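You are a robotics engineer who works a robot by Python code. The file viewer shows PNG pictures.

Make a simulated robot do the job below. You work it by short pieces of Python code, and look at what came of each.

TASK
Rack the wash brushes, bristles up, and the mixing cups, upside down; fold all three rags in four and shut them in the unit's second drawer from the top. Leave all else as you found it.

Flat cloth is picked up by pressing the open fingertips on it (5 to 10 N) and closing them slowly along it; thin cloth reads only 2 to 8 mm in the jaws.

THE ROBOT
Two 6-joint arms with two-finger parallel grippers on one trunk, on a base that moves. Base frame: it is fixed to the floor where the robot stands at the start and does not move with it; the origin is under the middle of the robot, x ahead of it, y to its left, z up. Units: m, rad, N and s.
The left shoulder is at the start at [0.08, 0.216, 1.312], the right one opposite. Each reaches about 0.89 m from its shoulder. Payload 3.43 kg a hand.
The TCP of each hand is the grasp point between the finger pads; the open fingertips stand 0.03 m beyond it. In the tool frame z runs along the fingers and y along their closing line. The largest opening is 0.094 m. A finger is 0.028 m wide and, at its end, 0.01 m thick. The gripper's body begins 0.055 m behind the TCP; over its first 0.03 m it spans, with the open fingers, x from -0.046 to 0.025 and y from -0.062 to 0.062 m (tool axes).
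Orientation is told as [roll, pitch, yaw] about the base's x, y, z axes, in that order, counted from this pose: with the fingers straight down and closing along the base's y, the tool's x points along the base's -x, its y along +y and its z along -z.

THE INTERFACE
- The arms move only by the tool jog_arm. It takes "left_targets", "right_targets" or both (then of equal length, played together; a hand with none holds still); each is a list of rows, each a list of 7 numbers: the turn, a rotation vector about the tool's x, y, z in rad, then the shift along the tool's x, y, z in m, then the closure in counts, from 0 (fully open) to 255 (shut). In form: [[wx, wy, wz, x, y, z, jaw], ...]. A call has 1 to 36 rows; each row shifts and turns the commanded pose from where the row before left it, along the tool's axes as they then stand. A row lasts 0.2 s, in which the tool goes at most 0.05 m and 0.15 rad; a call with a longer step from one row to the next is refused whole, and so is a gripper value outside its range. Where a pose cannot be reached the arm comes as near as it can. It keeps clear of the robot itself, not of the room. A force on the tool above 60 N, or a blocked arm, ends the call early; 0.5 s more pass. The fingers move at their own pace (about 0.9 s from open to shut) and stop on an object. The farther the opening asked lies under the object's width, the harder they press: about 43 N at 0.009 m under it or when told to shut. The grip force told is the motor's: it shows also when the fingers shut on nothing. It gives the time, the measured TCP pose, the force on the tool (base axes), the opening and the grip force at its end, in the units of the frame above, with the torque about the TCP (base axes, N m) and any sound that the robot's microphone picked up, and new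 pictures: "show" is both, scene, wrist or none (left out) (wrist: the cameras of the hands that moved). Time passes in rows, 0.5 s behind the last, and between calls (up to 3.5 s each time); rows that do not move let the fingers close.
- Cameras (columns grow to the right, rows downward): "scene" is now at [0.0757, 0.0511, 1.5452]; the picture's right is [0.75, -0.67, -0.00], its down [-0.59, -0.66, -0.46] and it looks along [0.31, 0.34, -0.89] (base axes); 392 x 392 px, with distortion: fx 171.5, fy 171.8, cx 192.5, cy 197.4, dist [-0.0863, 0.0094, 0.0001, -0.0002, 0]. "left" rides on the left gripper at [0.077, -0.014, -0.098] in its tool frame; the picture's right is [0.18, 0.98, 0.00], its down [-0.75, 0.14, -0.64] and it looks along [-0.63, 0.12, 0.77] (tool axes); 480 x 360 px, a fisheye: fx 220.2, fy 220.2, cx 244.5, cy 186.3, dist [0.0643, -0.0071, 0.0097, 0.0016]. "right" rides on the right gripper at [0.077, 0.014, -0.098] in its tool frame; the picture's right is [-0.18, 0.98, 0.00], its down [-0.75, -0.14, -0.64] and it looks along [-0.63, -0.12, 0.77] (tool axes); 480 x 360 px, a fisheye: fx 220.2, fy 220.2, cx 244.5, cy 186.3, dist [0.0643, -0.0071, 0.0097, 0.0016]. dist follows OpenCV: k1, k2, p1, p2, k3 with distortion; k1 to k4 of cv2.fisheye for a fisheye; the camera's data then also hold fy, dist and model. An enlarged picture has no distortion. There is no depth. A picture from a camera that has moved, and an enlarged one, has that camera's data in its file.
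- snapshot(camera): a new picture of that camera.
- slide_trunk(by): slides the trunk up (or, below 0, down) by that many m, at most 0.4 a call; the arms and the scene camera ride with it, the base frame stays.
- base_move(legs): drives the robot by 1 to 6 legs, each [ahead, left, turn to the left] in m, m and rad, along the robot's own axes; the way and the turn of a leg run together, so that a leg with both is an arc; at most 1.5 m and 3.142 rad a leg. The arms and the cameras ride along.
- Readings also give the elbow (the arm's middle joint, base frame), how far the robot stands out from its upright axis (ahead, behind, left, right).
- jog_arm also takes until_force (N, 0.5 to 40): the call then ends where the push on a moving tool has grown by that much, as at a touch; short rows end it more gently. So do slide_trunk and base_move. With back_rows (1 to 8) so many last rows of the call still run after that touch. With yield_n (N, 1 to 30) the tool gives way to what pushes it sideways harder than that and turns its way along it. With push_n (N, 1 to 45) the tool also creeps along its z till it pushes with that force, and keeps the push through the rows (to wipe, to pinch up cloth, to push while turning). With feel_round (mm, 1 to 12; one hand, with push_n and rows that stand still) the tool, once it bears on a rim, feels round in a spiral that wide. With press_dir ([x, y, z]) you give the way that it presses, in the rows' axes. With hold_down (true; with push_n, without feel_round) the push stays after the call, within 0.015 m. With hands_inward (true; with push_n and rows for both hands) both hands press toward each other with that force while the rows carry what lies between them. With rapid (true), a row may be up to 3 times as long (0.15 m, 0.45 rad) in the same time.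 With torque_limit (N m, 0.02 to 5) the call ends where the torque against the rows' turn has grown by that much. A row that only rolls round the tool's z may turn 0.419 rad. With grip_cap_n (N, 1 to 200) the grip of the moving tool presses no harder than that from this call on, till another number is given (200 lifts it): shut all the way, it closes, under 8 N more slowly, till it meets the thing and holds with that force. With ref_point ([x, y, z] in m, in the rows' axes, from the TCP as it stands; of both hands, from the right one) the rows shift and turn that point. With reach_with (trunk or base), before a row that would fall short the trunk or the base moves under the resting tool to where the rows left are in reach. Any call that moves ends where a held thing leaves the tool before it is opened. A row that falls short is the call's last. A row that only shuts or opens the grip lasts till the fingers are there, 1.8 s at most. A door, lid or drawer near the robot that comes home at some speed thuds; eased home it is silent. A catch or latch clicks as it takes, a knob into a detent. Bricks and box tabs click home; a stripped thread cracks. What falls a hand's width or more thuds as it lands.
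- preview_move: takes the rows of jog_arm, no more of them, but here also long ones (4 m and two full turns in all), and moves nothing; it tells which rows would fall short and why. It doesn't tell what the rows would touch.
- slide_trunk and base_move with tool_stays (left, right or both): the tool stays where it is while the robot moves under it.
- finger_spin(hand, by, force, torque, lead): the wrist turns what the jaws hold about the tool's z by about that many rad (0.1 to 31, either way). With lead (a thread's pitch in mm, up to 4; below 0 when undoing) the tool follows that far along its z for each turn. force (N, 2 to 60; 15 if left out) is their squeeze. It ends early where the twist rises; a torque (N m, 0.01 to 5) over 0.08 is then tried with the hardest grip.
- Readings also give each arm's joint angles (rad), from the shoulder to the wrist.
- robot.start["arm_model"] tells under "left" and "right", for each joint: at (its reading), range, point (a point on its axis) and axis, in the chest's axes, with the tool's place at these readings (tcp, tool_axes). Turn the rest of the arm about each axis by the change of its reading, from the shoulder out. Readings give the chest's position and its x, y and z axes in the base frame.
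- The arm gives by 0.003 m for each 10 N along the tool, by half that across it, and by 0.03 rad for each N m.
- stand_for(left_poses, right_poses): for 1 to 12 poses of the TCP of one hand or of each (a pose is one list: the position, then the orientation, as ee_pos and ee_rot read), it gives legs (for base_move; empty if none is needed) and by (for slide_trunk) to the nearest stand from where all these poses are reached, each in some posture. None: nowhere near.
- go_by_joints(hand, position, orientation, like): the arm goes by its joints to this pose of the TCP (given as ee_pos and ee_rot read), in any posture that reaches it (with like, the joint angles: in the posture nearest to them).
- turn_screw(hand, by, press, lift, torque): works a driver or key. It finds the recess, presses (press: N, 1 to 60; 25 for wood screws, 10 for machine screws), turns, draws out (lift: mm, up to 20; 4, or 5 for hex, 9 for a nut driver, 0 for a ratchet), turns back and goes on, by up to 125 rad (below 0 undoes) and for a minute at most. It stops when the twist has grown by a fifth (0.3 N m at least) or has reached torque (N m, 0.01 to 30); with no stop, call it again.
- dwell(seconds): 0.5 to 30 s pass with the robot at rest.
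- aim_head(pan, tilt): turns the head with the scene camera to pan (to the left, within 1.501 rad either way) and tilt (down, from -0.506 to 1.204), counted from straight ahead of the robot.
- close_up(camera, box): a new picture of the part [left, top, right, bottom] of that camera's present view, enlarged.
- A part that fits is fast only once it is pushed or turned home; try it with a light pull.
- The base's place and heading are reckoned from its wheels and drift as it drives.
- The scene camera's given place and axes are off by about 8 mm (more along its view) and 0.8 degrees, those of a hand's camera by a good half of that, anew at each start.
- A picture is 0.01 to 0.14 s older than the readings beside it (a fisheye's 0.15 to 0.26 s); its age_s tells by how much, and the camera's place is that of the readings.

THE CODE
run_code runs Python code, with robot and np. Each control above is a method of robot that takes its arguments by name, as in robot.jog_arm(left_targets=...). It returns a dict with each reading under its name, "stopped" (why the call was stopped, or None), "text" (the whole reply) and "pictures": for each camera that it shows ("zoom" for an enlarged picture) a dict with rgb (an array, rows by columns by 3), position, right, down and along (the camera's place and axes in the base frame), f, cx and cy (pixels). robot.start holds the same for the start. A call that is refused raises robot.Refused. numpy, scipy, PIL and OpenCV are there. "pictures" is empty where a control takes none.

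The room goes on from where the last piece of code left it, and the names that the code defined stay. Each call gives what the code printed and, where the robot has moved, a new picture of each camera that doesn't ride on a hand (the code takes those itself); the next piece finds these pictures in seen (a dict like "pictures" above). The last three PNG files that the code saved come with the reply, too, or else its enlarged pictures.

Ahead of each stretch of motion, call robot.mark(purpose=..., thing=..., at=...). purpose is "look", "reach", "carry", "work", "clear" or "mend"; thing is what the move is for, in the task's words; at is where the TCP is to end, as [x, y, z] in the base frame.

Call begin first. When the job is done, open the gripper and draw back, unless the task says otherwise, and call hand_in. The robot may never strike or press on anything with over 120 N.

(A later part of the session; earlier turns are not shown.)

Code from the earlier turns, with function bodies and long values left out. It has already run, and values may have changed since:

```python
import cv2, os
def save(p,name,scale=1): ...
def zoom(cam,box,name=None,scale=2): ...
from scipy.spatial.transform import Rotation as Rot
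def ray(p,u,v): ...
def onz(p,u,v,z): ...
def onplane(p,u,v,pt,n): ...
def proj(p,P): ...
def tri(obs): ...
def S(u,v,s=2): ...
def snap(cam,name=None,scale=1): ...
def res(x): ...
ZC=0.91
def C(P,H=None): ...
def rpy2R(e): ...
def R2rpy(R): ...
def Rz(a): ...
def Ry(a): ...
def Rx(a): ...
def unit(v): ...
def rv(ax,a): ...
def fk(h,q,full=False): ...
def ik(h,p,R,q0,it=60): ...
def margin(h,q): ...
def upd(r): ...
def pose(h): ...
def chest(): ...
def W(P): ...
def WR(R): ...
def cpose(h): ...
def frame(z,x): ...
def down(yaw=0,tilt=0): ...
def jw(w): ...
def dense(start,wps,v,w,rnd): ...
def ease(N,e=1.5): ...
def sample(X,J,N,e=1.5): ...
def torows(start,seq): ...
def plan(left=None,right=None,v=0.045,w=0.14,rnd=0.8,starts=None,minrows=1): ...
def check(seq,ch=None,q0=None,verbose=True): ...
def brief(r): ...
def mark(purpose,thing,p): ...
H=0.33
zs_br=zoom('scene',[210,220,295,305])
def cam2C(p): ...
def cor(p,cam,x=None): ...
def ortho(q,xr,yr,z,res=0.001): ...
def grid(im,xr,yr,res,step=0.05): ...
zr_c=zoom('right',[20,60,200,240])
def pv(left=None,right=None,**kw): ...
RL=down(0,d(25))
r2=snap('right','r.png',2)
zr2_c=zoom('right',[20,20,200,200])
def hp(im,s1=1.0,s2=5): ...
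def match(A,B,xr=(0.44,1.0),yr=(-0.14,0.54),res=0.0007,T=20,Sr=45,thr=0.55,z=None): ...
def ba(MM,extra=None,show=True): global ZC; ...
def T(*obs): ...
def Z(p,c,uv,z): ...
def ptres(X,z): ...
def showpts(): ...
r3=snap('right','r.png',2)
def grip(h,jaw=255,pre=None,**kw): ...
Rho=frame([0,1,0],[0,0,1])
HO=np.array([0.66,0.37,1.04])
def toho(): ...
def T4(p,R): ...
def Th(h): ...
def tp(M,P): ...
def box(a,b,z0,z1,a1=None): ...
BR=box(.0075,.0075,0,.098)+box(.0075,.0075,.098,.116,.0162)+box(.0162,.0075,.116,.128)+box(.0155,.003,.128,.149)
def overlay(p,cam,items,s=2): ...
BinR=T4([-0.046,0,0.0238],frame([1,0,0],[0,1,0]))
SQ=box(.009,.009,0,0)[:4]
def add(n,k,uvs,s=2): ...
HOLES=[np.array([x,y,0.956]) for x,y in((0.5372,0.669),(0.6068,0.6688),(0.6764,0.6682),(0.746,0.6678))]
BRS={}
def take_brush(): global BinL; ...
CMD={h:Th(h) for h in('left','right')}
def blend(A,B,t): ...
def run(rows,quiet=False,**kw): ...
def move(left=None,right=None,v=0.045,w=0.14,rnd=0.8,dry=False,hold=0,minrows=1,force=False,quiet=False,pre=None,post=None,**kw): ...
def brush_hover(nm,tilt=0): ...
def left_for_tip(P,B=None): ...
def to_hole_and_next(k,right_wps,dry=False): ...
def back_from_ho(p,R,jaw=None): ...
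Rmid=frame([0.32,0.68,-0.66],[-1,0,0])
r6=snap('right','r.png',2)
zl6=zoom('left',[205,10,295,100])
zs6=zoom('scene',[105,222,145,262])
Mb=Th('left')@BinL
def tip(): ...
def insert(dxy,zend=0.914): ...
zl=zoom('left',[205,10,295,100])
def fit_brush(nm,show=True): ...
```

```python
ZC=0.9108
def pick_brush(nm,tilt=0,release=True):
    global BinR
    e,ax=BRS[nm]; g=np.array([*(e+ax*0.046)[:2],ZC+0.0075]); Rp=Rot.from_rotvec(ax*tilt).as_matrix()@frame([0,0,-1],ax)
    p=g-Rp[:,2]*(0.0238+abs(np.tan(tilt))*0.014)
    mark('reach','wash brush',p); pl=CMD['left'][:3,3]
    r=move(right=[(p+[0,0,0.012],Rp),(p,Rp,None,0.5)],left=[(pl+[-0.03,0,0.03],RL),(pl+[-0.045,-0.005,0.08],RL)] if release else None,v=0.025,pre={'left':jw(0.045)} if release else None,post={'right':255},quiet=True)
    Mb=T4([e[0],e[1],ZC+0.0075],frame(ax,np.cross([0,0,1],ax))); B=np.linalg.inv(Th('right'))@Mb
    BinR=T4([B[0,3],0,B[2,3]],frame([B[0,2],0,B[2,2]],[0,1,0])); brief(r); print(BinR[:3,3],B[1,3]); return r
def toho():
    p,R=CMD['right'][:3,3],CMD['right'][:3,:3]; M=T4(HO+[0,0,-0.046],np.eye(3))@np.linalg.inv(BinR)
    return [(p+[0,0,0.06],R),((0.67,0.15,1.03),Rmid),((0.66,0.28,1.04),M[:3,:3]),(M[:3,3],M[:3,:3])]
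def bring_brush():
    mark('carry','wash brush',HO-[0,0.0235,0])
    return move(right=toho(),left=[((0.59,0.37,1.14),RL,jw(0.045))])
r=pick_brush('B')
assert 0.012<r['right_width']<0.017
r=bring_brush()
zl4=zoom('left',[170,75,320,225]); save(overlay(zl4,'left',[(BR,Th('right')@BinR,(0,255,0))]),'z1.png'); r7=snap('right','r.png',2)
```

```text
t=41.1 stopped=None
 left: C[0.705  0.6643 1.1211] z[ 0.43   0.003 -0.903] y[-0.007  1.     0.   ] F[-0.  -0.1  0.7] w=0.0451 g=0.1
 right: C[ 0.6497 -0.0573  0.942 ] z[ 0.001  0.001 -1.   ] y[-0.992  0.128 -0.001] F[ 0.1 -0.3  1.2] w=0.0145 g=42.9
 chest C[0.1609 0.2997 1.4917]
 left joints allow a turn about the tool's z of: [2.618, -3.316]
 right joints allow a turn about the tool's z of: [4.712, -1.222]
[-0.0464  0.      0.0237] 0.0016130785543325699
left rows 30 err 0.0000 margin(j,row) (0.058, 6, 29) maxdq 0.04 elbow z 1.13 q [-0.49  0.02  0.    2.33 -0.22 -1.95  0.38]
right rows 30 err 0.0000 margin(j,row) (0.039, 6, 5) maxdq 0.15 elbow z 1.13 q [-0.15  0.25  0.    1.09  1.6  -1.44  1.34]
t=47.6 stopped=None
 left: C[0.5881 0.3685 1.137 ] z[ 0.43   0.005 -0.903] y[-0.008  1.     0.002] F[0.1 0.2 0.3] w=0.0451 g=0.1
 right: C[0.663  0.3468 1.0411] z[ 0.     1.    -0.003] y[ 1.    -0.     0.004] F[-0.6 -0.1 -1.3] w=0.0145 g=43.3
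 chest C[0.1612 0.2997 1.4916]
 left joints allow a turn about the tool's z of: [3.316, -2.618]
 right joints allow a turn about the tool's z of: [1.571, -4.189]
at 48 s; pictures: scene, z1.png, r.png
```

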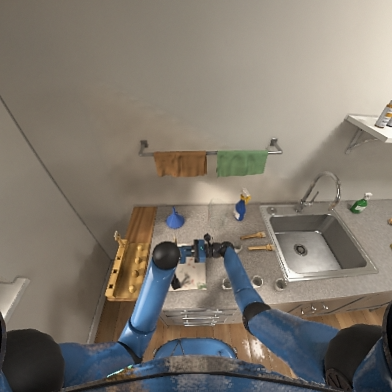

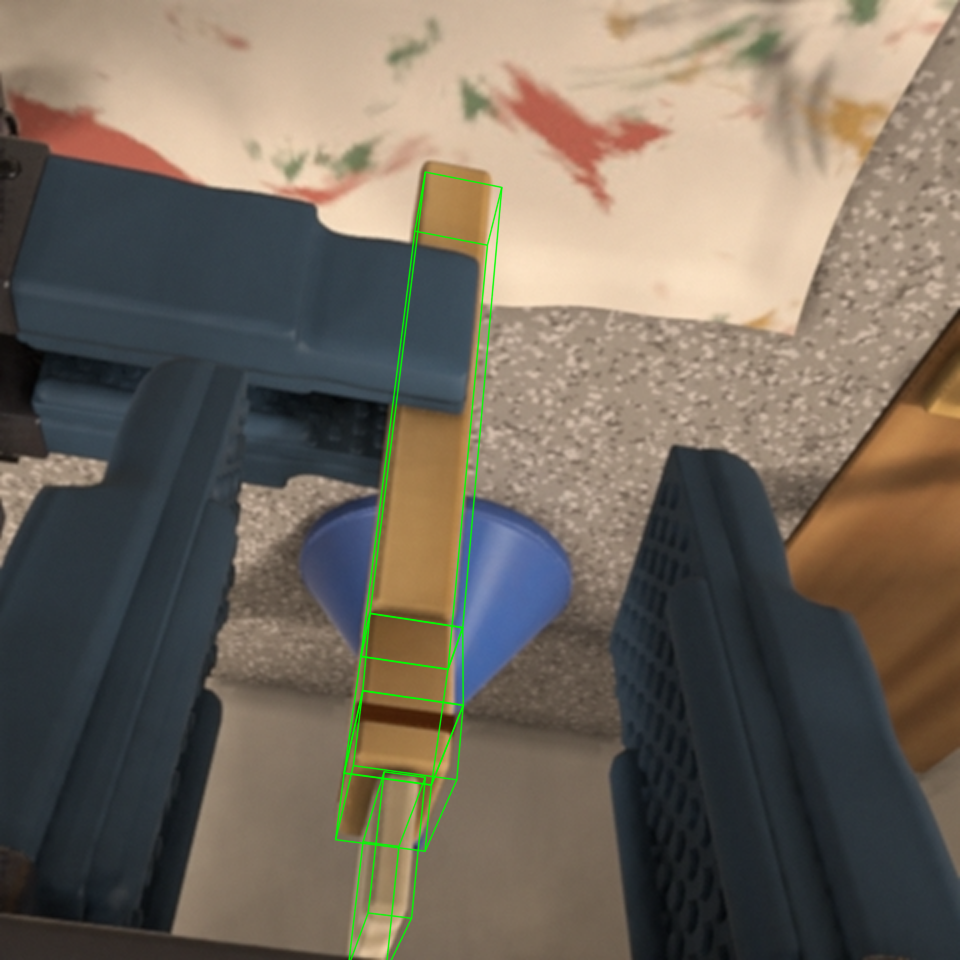

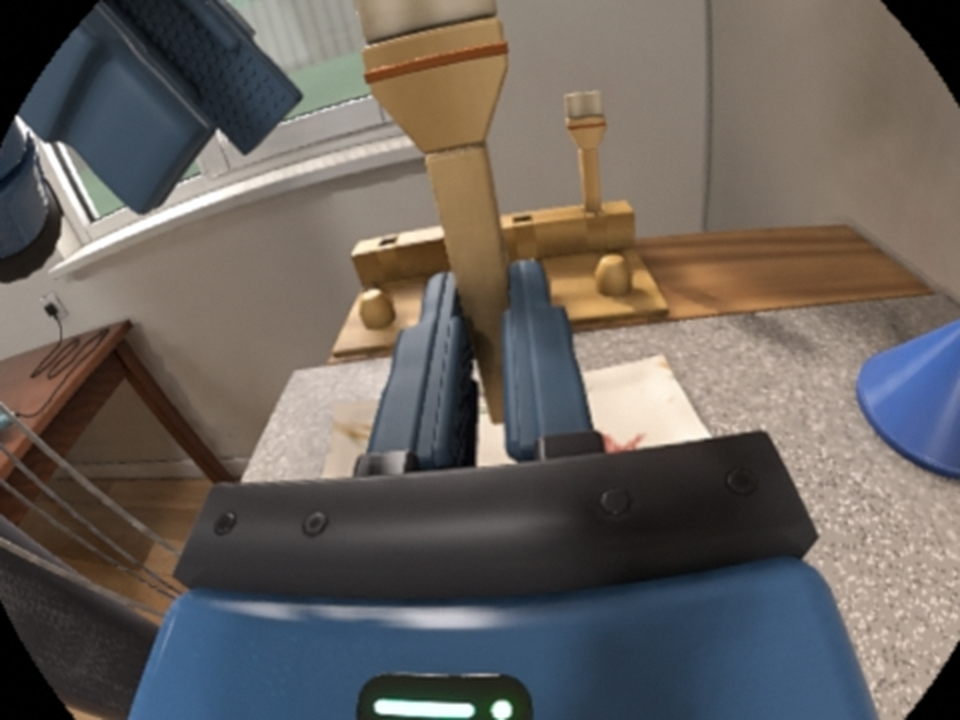

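```python
HOLES=[np.array([x,y,0.956]) for x,y in((0.5372,0.669),(0.6068,0.669),(0.6764,0.6688),(0.7456,0.6688))]
r=take_brush(); assert 0.014<r['left_width']<0.019
BinL[1,3]=0
def look_hole(k):
    global zl6
    zl6=zoom('left',[220,20,290,90]); save(overlay(zl6,'left',[(BR,Th('left')@BinL,(0,255,0)),(SQ,T4(HOLES[k],np.eye(3)),(255,0,0))]),'z2.png'); print('tip',tip(),'hole',HOLES[k])
r=to_hole_and_next(2,back_from_ho(*brush_hover('C')))
look_hole(2); fit_brush('C')
```

```text
t=49.8 stopped=None
 left: C[0.6633 0.3719 1.1162] z[ 0.435  0.003 -0.9  ] y[-0.004  1.     0.001] F[-0.2 -0.5  1.1] w=0.0173 g=42.8
 right: C[0.6626 0.3465 1.0412] z[ 0.     1.    -0.003] y[ 1.    -0.     0.005] F[-1.1 -0.7 -0.2] w=0.0145 g=42.6
 chest C[0.1609 0.2997 1.4917]
 left_mean force: [0.15, 0.05, 0.09]
 right_mean force: [-0.06, -0.08, -0.42]
 left joints allow a turn about the tool's z of: [3.316, -2.618]
left rows 30 err 0.0001 margin(j,row) (0.198, 6, 0) maxdq 0.04 elbow z 1.13 q [ 0.43  0.14  0.    1.98  0.17 -1.7  -0.35]
right rows 30 err 0.0000 margin(j,row) (0.095, 6, 23) maxdq 0.14 elbow z 1.13 q [ 0.25  0.45  0.    1.31  0.   -1.76 -1.84]
t=57.0 stopped=None
 left: C[0.6772 0.6675 1.0867] z[ 0.434  0.003 -0.901] y[-0.005  1.     0.001] F[-0.7  0.7 -0.5] w=0.0173 g=43.4
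 right: C[ 0.7318 -0.0486  0.9982] z[-0.003 -0.001 -1.   ] y[-1.    -0.012  0.003] F[-0.4  0.4  0.5] w=0.0349 g=0.1
 chest C[0.1612 0.2999 1.4917]
 left joints allow a turn about the tool's z of: [2.618, -3.316]
 right joints allow a turn about the tool's z of: [4.712, -1.047]
tip [0.6766 0.6676 0.9652] hole [0.6764 0.6688 0.956 ]
C rows 280 width 0.016579464285714284 shift [ 1.7016 -3.2262  0.    ] turn -1.4896327030409647e-05
at 57 s; pictures: scene, z2.png, z1.png
```

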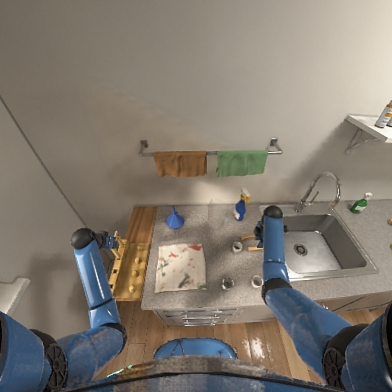

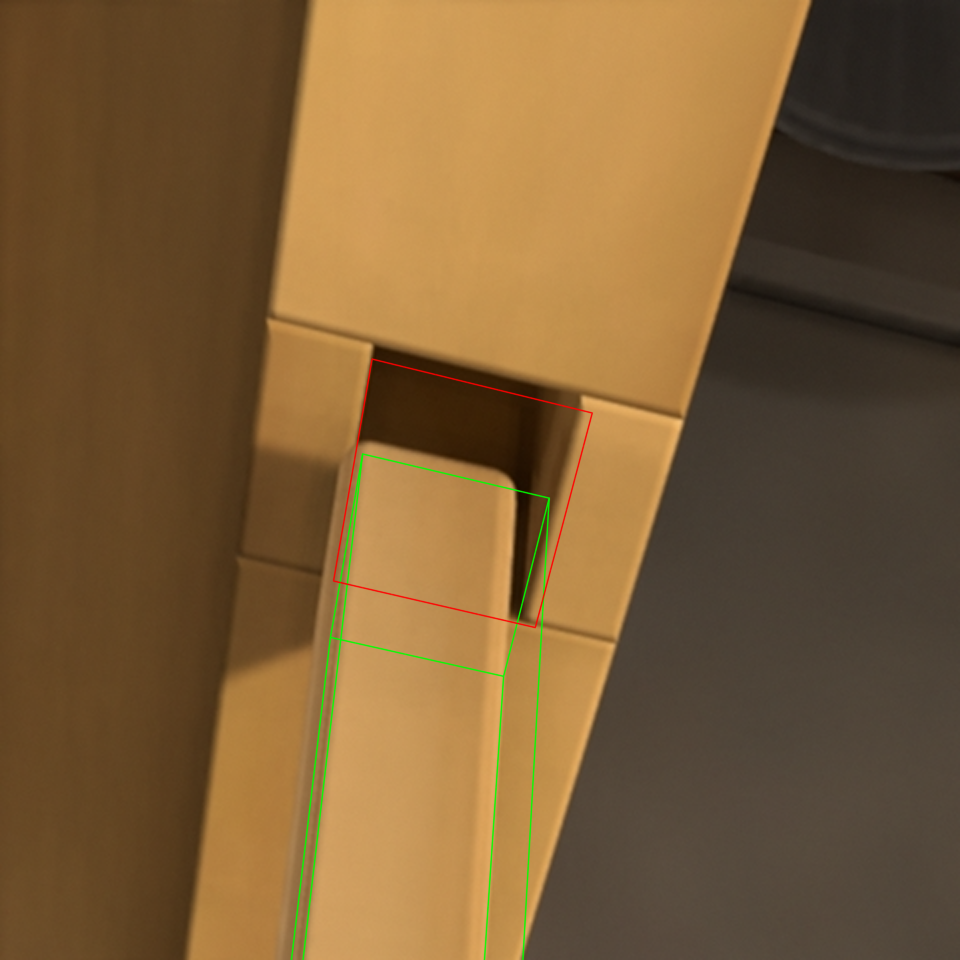

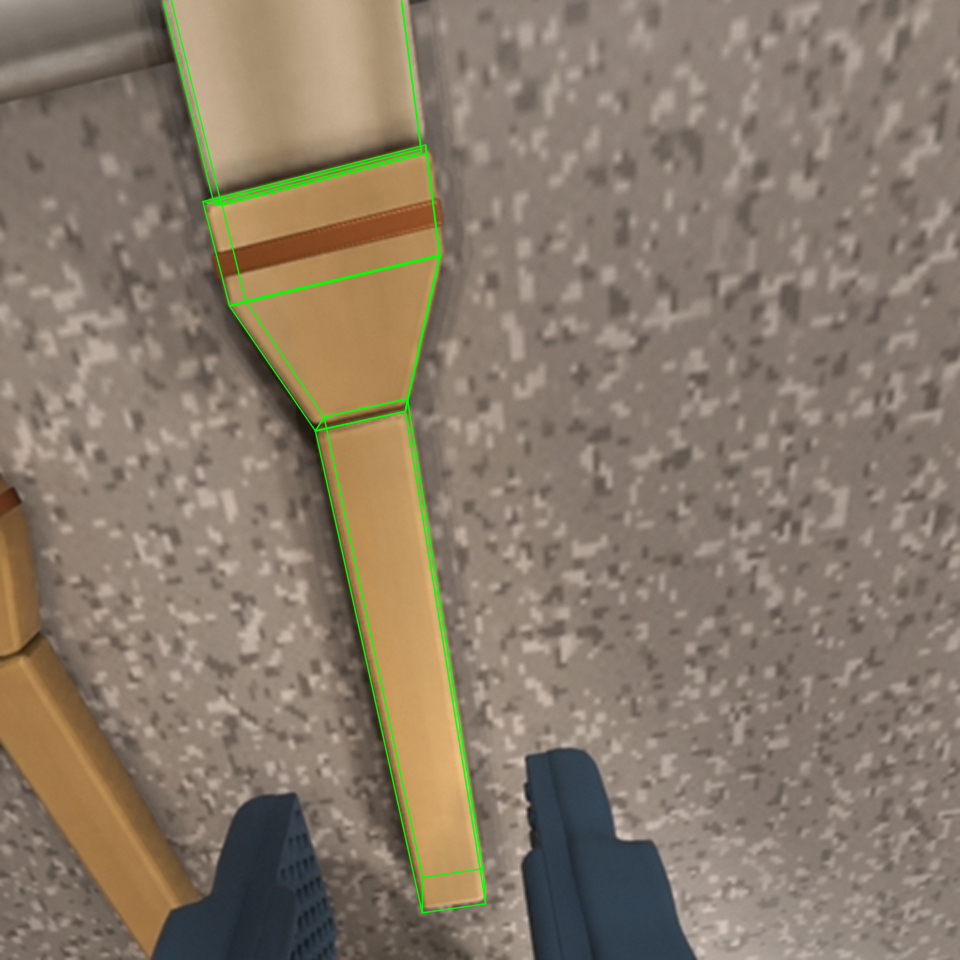

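```python
def servo(hole_uv,tip_uv):
    h=(Z(zl6,'left',hole_uv[0],0.956)+Z(zl6,'left',hole_uv[1],0.956))/2+[0.0093,0,0]
    t=(Z(zl6,'left',tip_uv[0],tip()[2])+Z(zl6,'left',tip_uv[1],tip()[2]))/2+[0.0074,0,0]
    print('hole',h,'tip',t,'d',(h-t)*1000); return (h-t)[:2]
dxy=servo([(374,344),(582,395)],[(346,435),(518,474)])
r=insert(dxy)
```

```text
hole [0.6756 0.6682 0.956 ] tip [0.6754 0.6654 0.9652] d [ 0.2225  2.8084 -9.2131]
t=60.2 stopped=stopped in row 13 (left hand): the force on the tool changed by as much as was asked; the commanded pose now lies on the row's line, as far along as the tool got
 left: C[0.6753 0.6708 1.0386] z[ 0.434  0.003 -0.901] y[-0.005  1.     0.001] F[-0.8 -0.5  0.9] w=0.0173 g=42.9
 right: C[ 0.7319 -0.0483  0.9981] z[-0.003  0.001 -1.   ] y[-1.    -0.01   0.003] F[-0.  -0.3 -0.4] w=0.0349 g=0.1
 chest C[0.1613 0.2998 1.4916]
 left joints allow a turn about the tool's z of: [2.618, -3.316]
 stopped in row 13 (left hand): the force on the tool changed by as much as was asked; the commanded pose now lies on the row's line, as far along as the tool got
tip [0.6747 0.6709 0.9171]
at 60 s; pictures: scene
```

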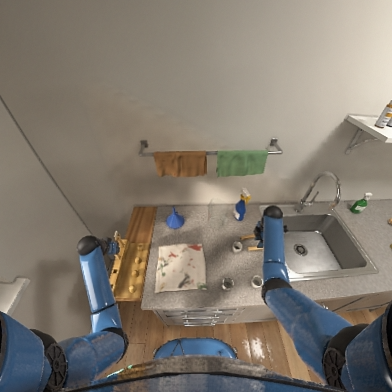

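```python
r=pick_brush('C')
assert 0.012<r['right_width']<0.017
r=bring_brush()
zl4=zoom('left',[170,75,320,225]); save(overlay(zl4,'left',[(BR,Th('right')@BinR,(0,255,0))]),'z1.png'); r7=snap('right','r.png',2)
for P in (brush_hover('D')[0],brush_hover('D')[0]-[0,0,0.056]):
    c,Rc=chest(); print(ik('right',(Rz(-H)@Rc).T@(P-C(c)),(Rz(-H)@Rc).T@brush_hover('D')[1],[0.2,0.6,0,1,0,-1.6,-1.8]))
```

```text
t=62.9 stopped=None
 left: C[0.633  0.6645 1.1177] z[ 0.42   0.002 -0.908] y[0.002 1.    0.003] F[-0.2 -0.2  0.6] w=0.0455 g=0.0
 right: C[ 0.7326 -0.0518  0.9421] z[-0.003  0.001 -1.   ] y[-1.    -0.01   0.003] F[ 0.1 -0.4 -0.5] w=0.0151 g=43.3
 chest C[0.1611 0.2997 1.4916]
 left joints allow a turn about the tool's z of: [2.618, -3.316]
 right joints allow a turn about the tool's z of: [4.712, -1.047]
[-0.0461  0.      0.0238] 0.0006329184501578933
left rows 31 err 0.0000 margin(j,row) (0.058, 6, 30) maxdq 0.04 elbow z 1.13 q [-0.49  0.02  0.    2.33 -0.22 -1.95  0.38]
right rows 31 err 0.0000 margin(j,row) (0.106, 6, 6) maxdq 0.14 elbow z 1.13 q [-0.15  0.25  0.    1.09  1.6  -1.44  1.34]
t=69.6 stopped=None
 left: C[0.5927 0.3688 1.1379] z[ 0.42   0.002 -0.908] y[0.002 1.    0.003] F[-0.2 -0.6 -0.3] w=0.0455 g=0.0
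 right: C[0.6606 0.3451 1.0404] z[ 0.005  1.    -0.   ] y[ 1.    -0.005  0.001] F[ 0.7  0.8 -0.2] w=0.0151 g=42.7
 chest C[0.1611 0.2997 1.4917]
 left joints allow a turn about the tool's z of: [3.316, -2.618]
 right joints allow a turn about the tool's z of: [1.571, -4.189]
(array([ 0.166 ,  0.6784,  0.    ,  0.9161, -0.    , -1.5942, -1.9055]), np.float64(2.5191621714193318e-05))
(array([ 0.166 ,  0.7387,  0.    ,  0.6255, -0.    , -1.3638, -1.9055]), np.float64(3.4043996866191244e-05))
at 70 s; pictures: scene, z1.png, r.png
```

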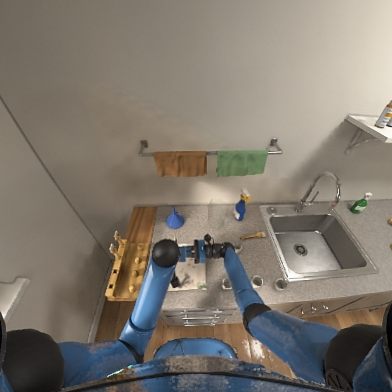

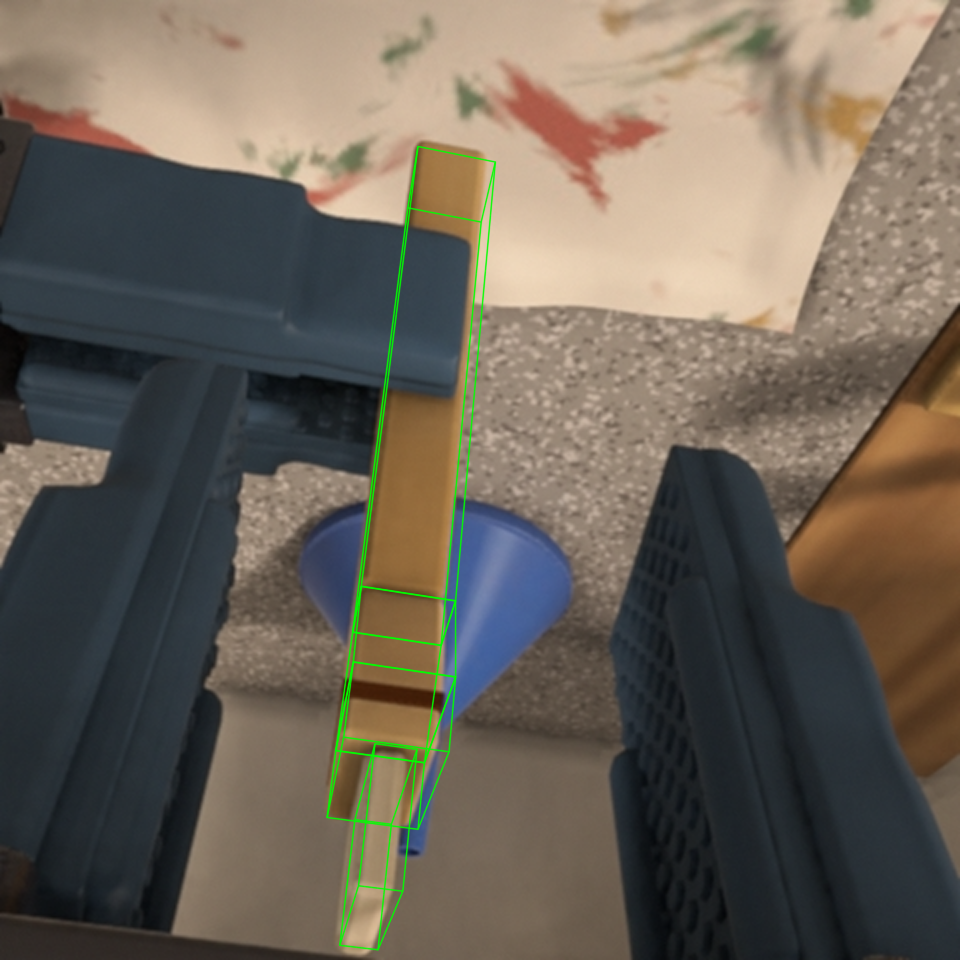

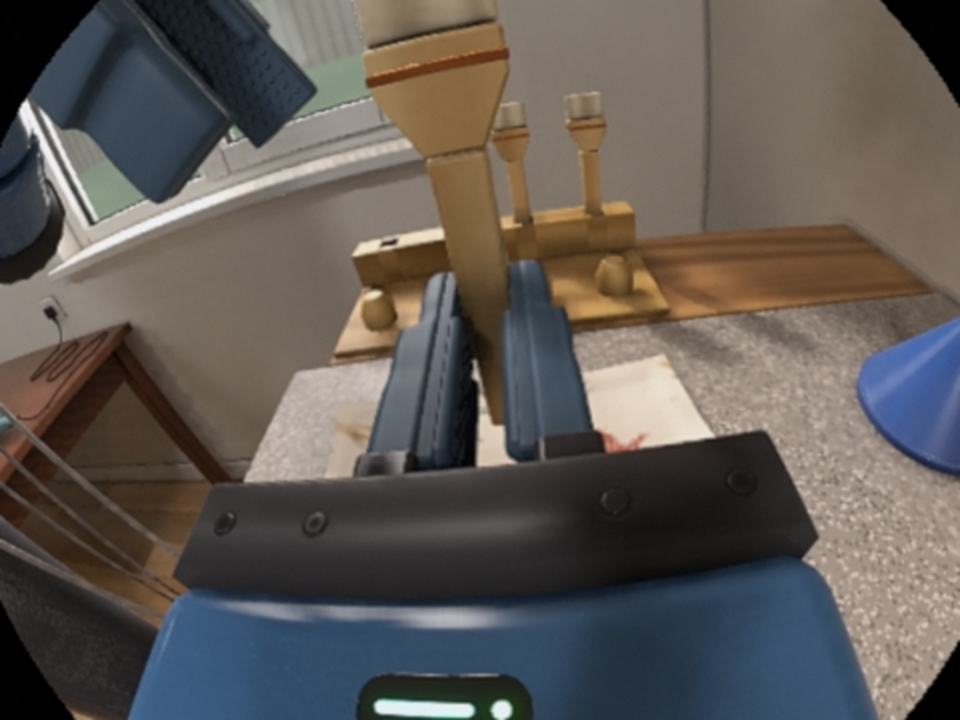

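```python
r=take_brush(); assert 0.014<r['left_width']<0.019
BinL[1,3]=-0.001
r=to_hole_and_next(1,back_from_ho(*brush_hover('D')))
look_hole(1); fit_brush('D')
```

```text
t=71.8 stopped=None
 left: C[0.664  0.3687 1.1153] z[ 0.426 -0.    -0.905] y[0.008 1.    0.004] F[0.9 1.  0.2] w=0.0173 g=43.3
 right: C[0.6597 0.345  1.0411] z[0.006 1.    0.002] y[ 1.    -0.006  0.003] F[-0.9 -1.  -0.9] w=0.0151 g=43.0
 chest C[0.1609 0.2997 1.4917]
 left_mean force: [-0.18, 0.52, 0.42]
 right_mean force: [0.01, -1.1, -0.64]
 left joints allow a turn about the tool's z of: [3.316, -2.618]
left rows 31 err 0.0001 margin(j,row) (0.187, 6, 21) maxdq 0.04 elbow z 1.13 q [ 0.52 -0.01  0.    2.15  0.21 -1.76 -0.43]
right rows 31 err 0.0000 margin(j,row) (0.166, 6, 22) maxdq 0.14 elbow z 1.13 q [ 0.17  0.68  0.    0.91 -0.   -1.59 -1.91]
t=79.3 stopped=None
 left: C[0.6122 0.6679 1.0862] z[ 0.425  0.002 -0.905] y[0.003 1.    0.004] F[ 0.7  0.3 -0.6] w=0.0173 g=42.5
 right: C[ 0.8039 -0.018   0.9989] z[-0.002  0.003 -1.   ] y[-0.988 -0.155  0.002] F[ 0.4 -0.8  0.1] w=0.0351 g=0.1
 chest C[0.1609 0.2996 1.4917]
 left joints allow a turn about the tool's z of: [2.443, -3.316]
 right joints allow a turn about the tool's z of: [4.887, -1.047]
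tip [0.608  0.6673 0.966 ] hole [0.6068 0.669  0.956 ]
D rows 280 width 0.01675357142857143 shift [ 0.8822 -4.1636  0.    ] turn 0.0052907927032597
at 79 s; pictures: scene, z2.png, z1.png
```

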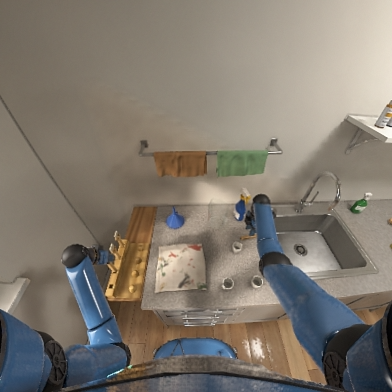

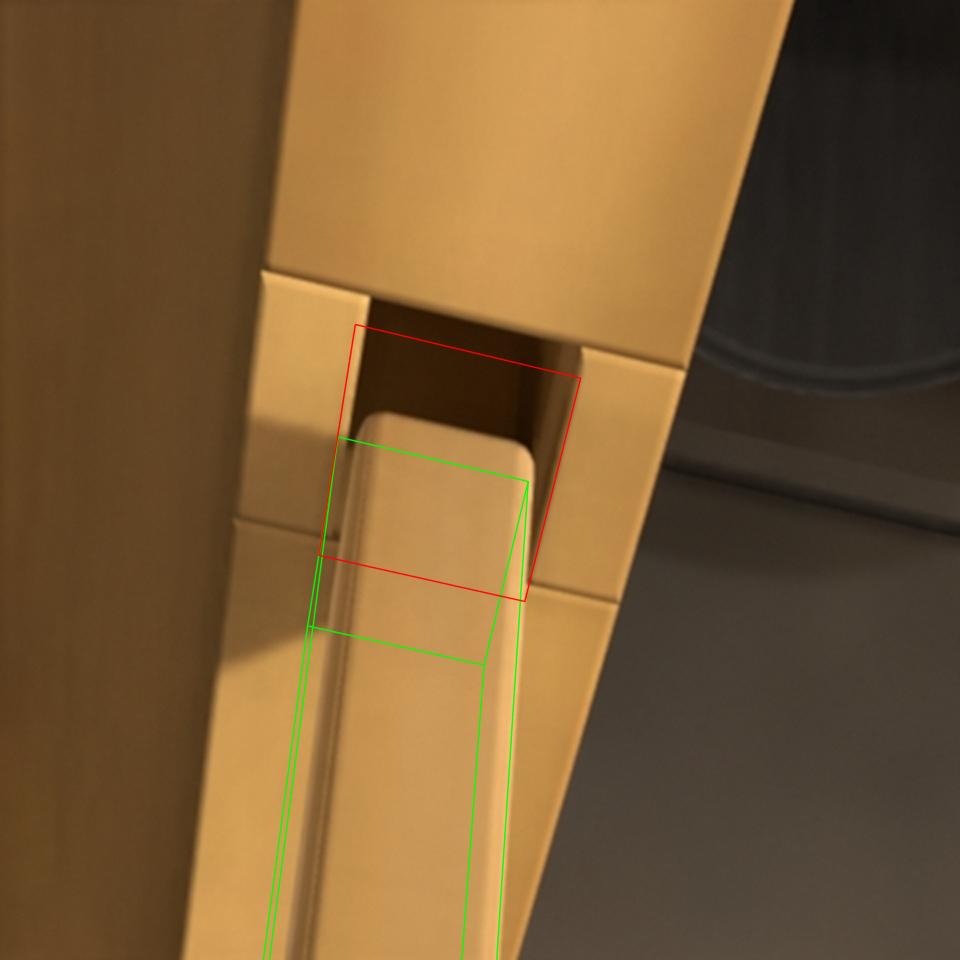

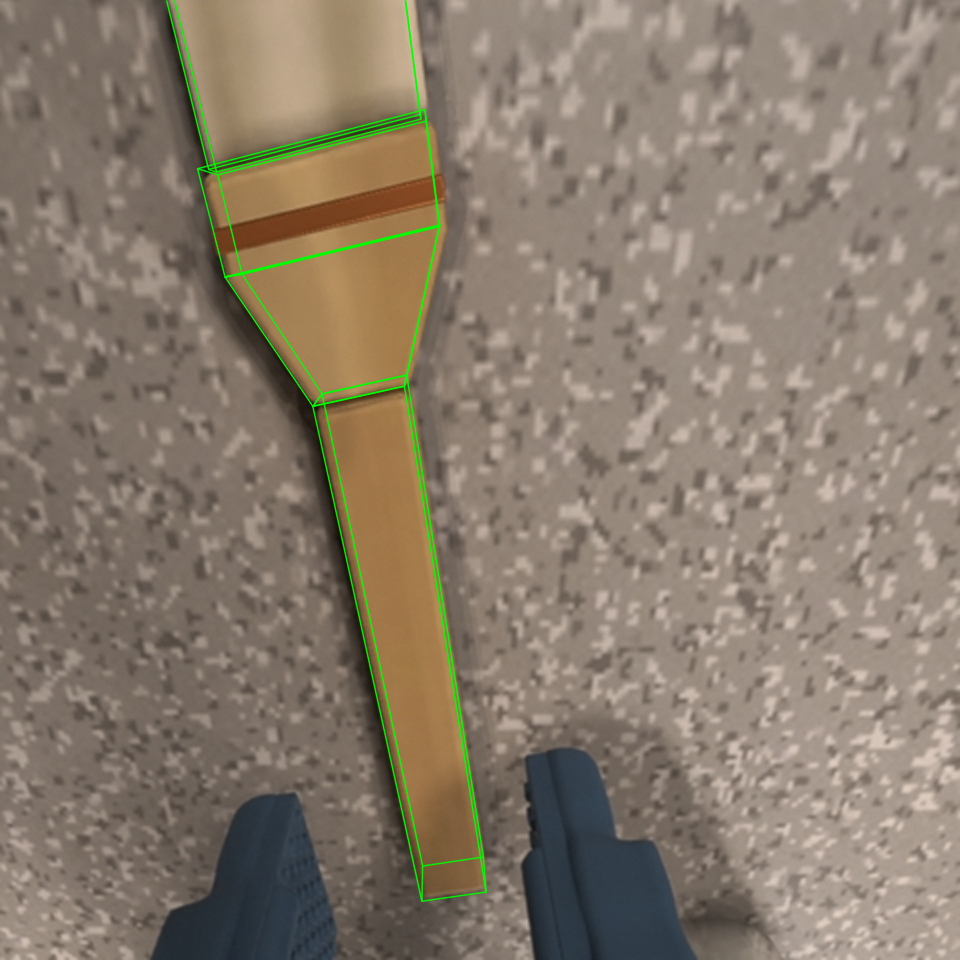

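```python
dxy=servo([(371,296),(582,347)],[(362,406),(536,446)])
r=insert(dxy+[0.0005,0])
assert tip()[2]<0.924
r=pick_brush('D')
assert 0.012<r['right_width']<0.017
r=bring_brush()
zl4=zoom('left',[170,75,320,225]); save(overlay(zl4,'left',[(BR,Th('right')@BinR,(0,255,0))]),'z1.png'); r7=snap('right','r.png',2)
zc=zoom('scene',[205,230,295,320],'z2.png')
```

```text
hole [0.605  0.6692 0.956 ] tip [0.6053 0.6681 0.966 ] d [-0.3656  1.1532 -9.9523]
t=82.5 stopped=stopped in row 13 (left hand): the force on the tool changed by as much as was asked; the commanded pose now lies on the row's line, as far along as the tool got
 left: C[0.6117 0.6702 1.0394] z[ 0.423  0.002 -0.906] y[0.003 1.    0.004] F[-1.4  0.7  0.7] w=0.0173 g=42.9
 right: C[ 0.8039 -0.0175  0.9988] z[-0.002  0.003 -1.   ] y[-0.988 -0.153  0.002] F[0.2 0.9 0.1] w=0.0351 g=0.0
 chest C[0.1612 0.2999 1.4916]
 left joints allow a turn about the tool's z of: [2.443, -3.316]
 stopped in row 13 (left hand): the force on the tool changed by as much as was asked; the commanded pose now lies on the row's line, as far along as the tool got
tip [0.6073 0.6696 0.9192]
t=85.2 stopped=None
 left: C[0.5673 0.6647 1.1189] z[ 0.423  0.001 -0.906] y[0.004 1.    0.004] F[0.  0.  0.2] w=0.0452 g=0.0
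 right: C[ 0.8037 -0.0234  0.9422] z[-0.001  0.006 -1.   ] y[-0.987 -0.161 -0.   ] F[-0.   0.2 -0.7] w=0.0146 g=43.1
 chest C[0.1611 0.2997 1.4917]
 left joints allow a turn about the tool's z of: [2.443, -3.316]
 right joints allow a turn about the tool's z of: [4.887, -1.047]
[-0.0445  0.      0.0242] -0.0008782201701422743
left rows 32 err 0.0000 margin(j,row) (0.058, 6, 31) maxdq 0.04 elbow z 1.13 q [-0.49  0.02  0.    2.33 -0.22 -1.95  0.38]
right rows 32 err 0.0001 margin(j,row) (0.174, 6, 8) maxdq 0.16 elbow z 1.13 q [-0.15  0.25  0.    1.08  1.6  -1.44  1.33]
t=92.1 stopped=None
 left: C[0.5922 0.3692 1.1421] z[ 0.423  0.002 -0.906] y[0.003 1.    0.004] F[ 0.1 -1.1 -0.5] w=0.0452 g=0.1
 right: C[0.663  0.3452 1.04  ] z[ 0.006  1.    -0.004] y[ 1.    -0.006  0.001] F[-1.2 -0.5 -0.2] w=0.0146 g=43.0
 chest C[0.161  0.2995 1.4917]
 left joints allow a turn about the tool's z of: [3.316, -2.618]
 right joints allow a turn about the tool's z of: [1.571, -4.189]
at 92 s; pictures: scene, z1.png, r.png, z2.png
```

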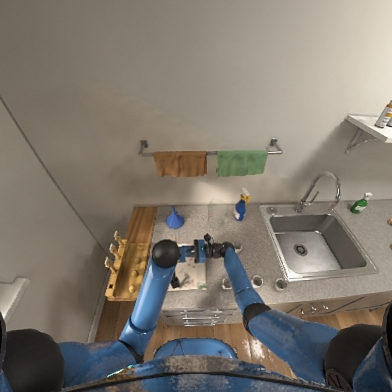

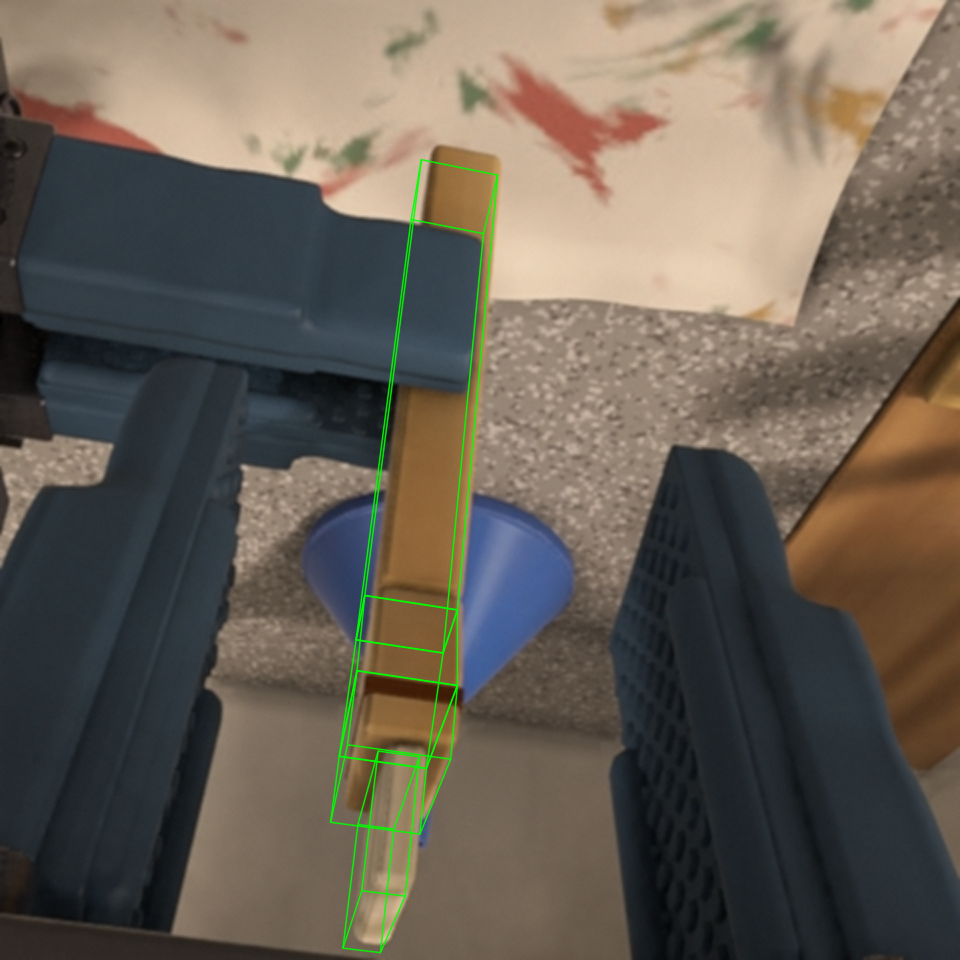

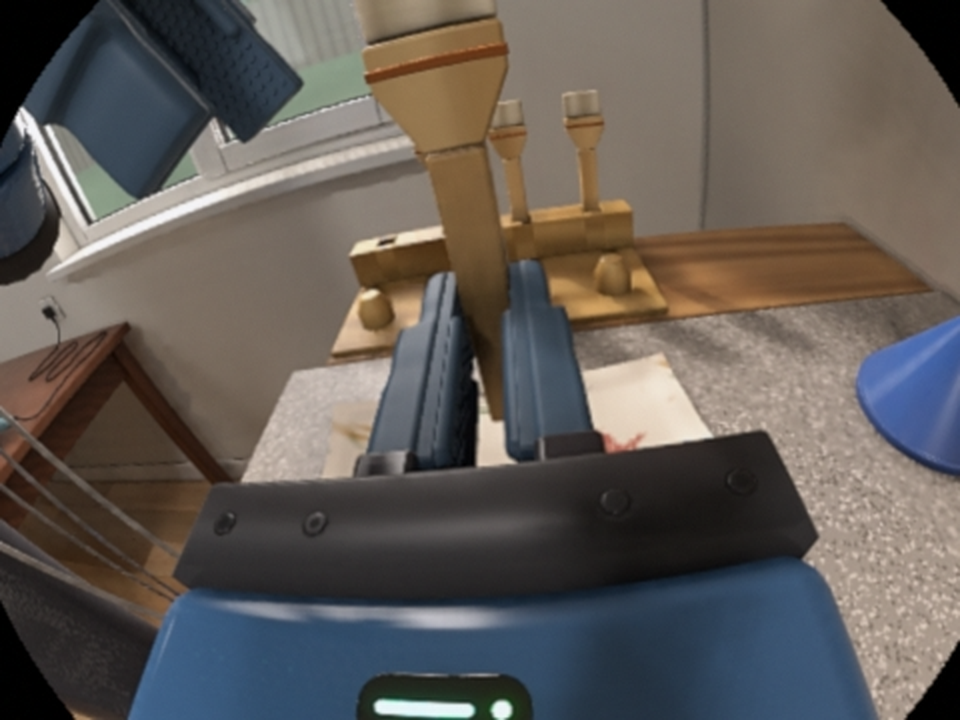

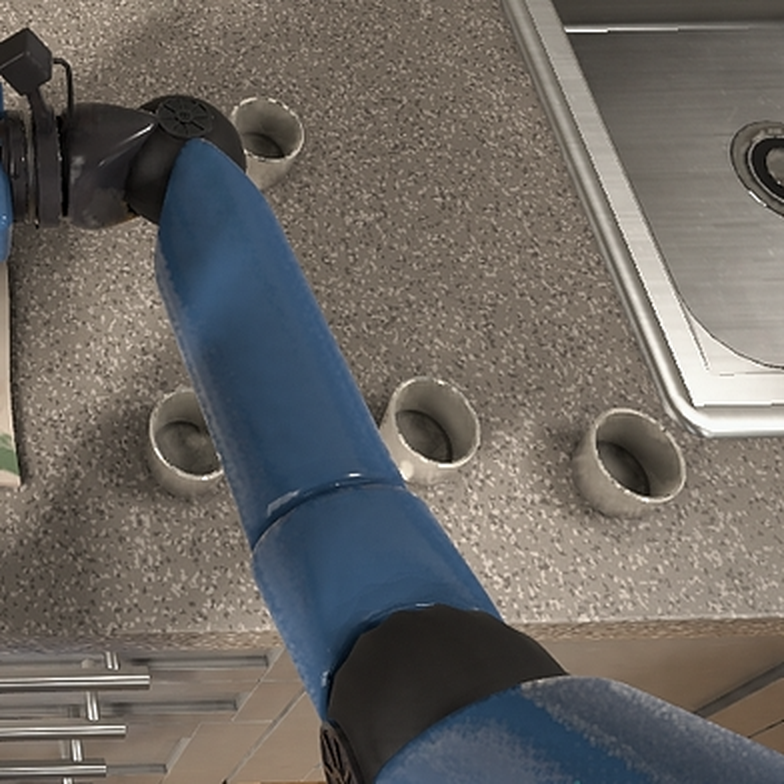

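```python
print(T((zs_br,'scene',(161,552)),(r2,'right',(687,281)),(zr_c,'right',(498,562)),(r3,'right',(735,382))))
print(T((zs_br,'scene',(423,542)),(r6,'right',(756,340)),(zr_c,'right',(129,637))))
print(T((zs_br,'scene',(641,576)),(r6,'right',(814,79))))
print(T((zs_br,'scene',(240,222)),(r2,'right',(194,177))))
print(np.linalg.norm(Z(zs_br,'scene',(112,552),0.96)-Z(zs_br,'scene',(209,552),0.96)))
```

```text
(array([0.5443, 0.1406, 0.9501]), array([1.9, 0.6, 0.7, 0.7]))
(array([0.5467, 0.0031, 0.9504]), array([0.9, 0.4, 0.8]))
(array([ 0.5277, -0.1026,  0.9515]), array([0.1, 0.1]))
(array([0.7341, 0.0594, 0.947 ]), array([1.5, 1.5]))
0.04982274116441619
at 92 s; pictures: none, as the robot has not moved
```

```python
def ring(r,z,n=24):
    a=np.linspace(0,2*np.pi,n+1); P=[(r*np.cos(t),r*np.sin(t),z) for t in a]; return list(zip(P[:-1],P[1:]))
CH=0.040; CR=0.024
CUP=ring(CR,CH)+ring(CR,0)
CUPS={1:np.array([0.5443,0.1406,ZC]),2:np.array([0.5467,0.0031,ZC]),3:np.array([0.5277,-0.1026,ZC]),4:np.array([0.7335,0.0594,ZC])}
it=[(CUP,T4(c,np.eye(3)),(0,255,0)) for c in CUPS.values()]
save(overlay(zr_c,'right',it),'z1.png'); save(overlay(zr2_c,'right',it),'z2.png'); save(overlay(zs_br,'scene',it),'z3.png')
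```

```text
at 92 s; pictures: z1.png, z2.png, z3.png
```

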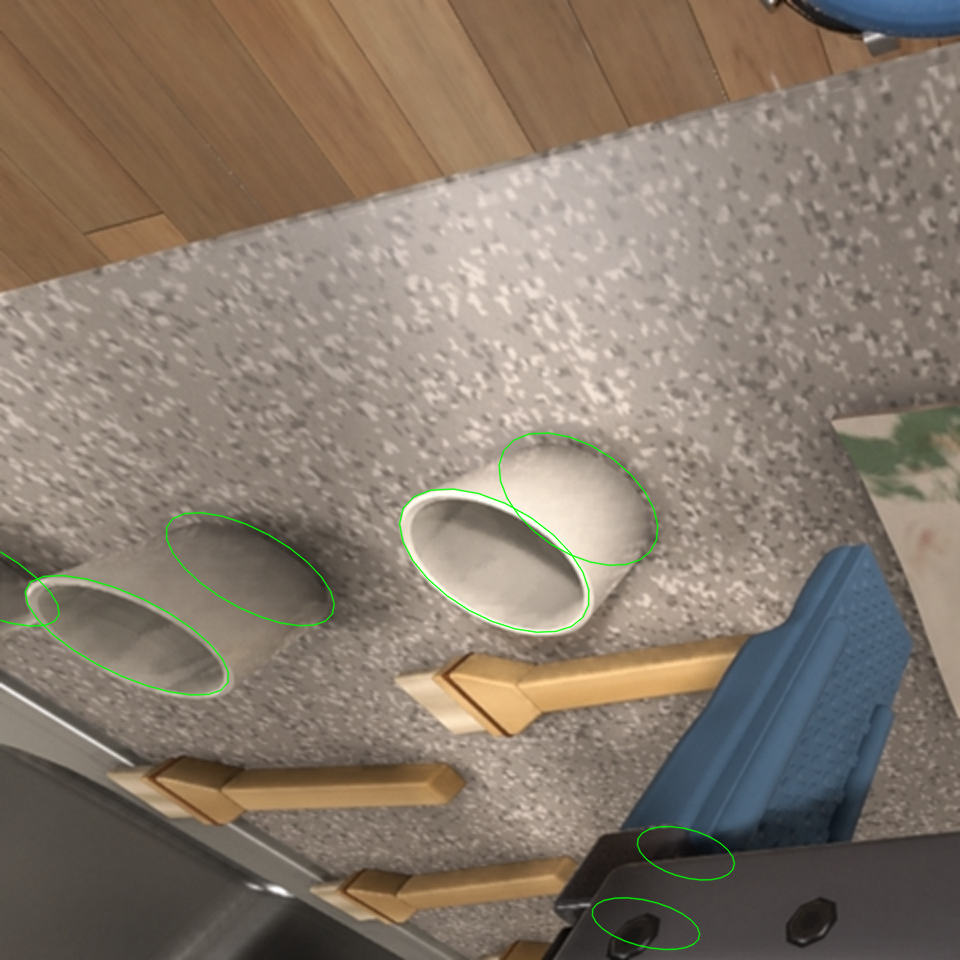

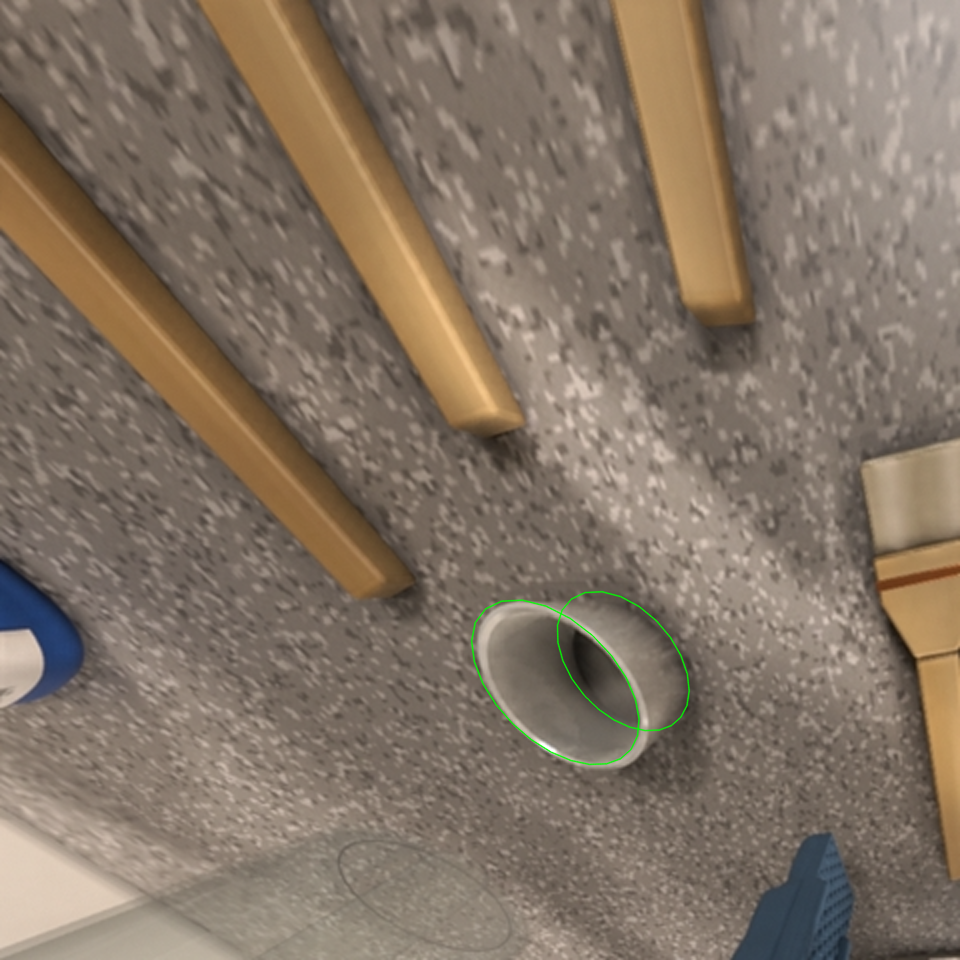

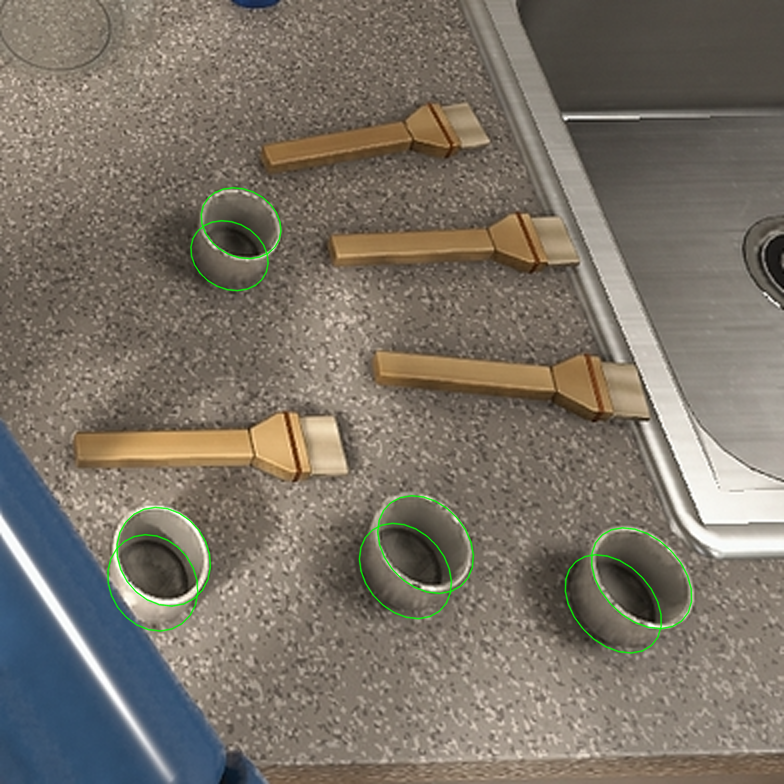

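```python
CUPS[4]=np.array([0.7322,0.0598,ZC])
RC=frame([0,0,-1],[0,1,0]); RCm=frame([0.25,0.7,-0.68],[0,0.7,0.7])
r=take_brush(); assert 0.014<r['left_width']<0.019
BinL[1,3]=-0.0005
HOLES[0]=np.array([0.536,0.6695,0.956])
def cup_hover(k): return CUPS[k]+[0,0,0.092]
r=to_hole_and_next(0,[(HO-[0,0.085,0],Rho),((0.60,0.2,1.02),RCm,jw(0.07)),(cup_hover(1),RC)])
look_hole(0)
def look_cup(k):
    global zc_
    zc_=zoom('right',[170,30,320,180]); save(overlay(zc_,'right',[(CUP,T4(CUPS[k],np.eye(3)),(0,255,0))]),'z1.png')
look_cup(1)
```

```text
t=94.4 stopped=None
 left: C[0.6632 0.3689 1.12  ] z[ 0.422  0.003 -0.906] y[-0.     1.     0.003] F[0.4 2.3 1.7] w=0.0174 g=43.1
 right: C[0.6625 0.3448 1.0407] z[0.006 1.    0.001] y[ 1.    -0.006  0.003] F[-1.2 -3.1 -1.6] w=0.0146 g=43.2
 chest C[0.161  0.2997 1.4917]
 left_mean force: [-0.32, 1.37, 0.4]
 right_mean force: [0.37, -1.55, -0.4]
 left joints allow a turn about the tool's z of: [3.316, -2.618]
left rows 15 err 0.0001 margin(j,row) (0.151, 4, 10) maxdq 0.10 elbow z 1.13 q [ 0.66 -0.17  0.    2.33  0.26 -1.8  -0.53]
right rows 15 err 0.0000 margin(j,row) (0.067, 6, 14) maxdq 0.15 elbow z 1.13 q [-0.2  -0.1   0.    2.04 -0.   -1.94  1.76]
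t=98.5 stopped=None
 left: C[0.5372 0.6705 1.0871] z[ 0.421 -0.    -0.907] y[-0.005  1.    -0.003] F[0.1 0.2 0.7] w=0.0173 g=43.1
 right: C[0.544  0.1408 1.0041] z[-0.001 -0.002 -1.   ] y[ 1.     0.001 -0.001] F[ 1.1  0.1 -0.8] w=0.0698 g=0.1
 chest C[0.1609 0.2998 1.4917]
 left joints allow a turn about the tool's z of: [2.443, -3.491]
 right joints allow a turn about the tool's z of: [1.222, -4.712]
tip [0.5365 0.6697 0.9633] hole [0.536  0.6695 0.956 ]
at 99 s; pictures: scene, z2.png, z1.png
```

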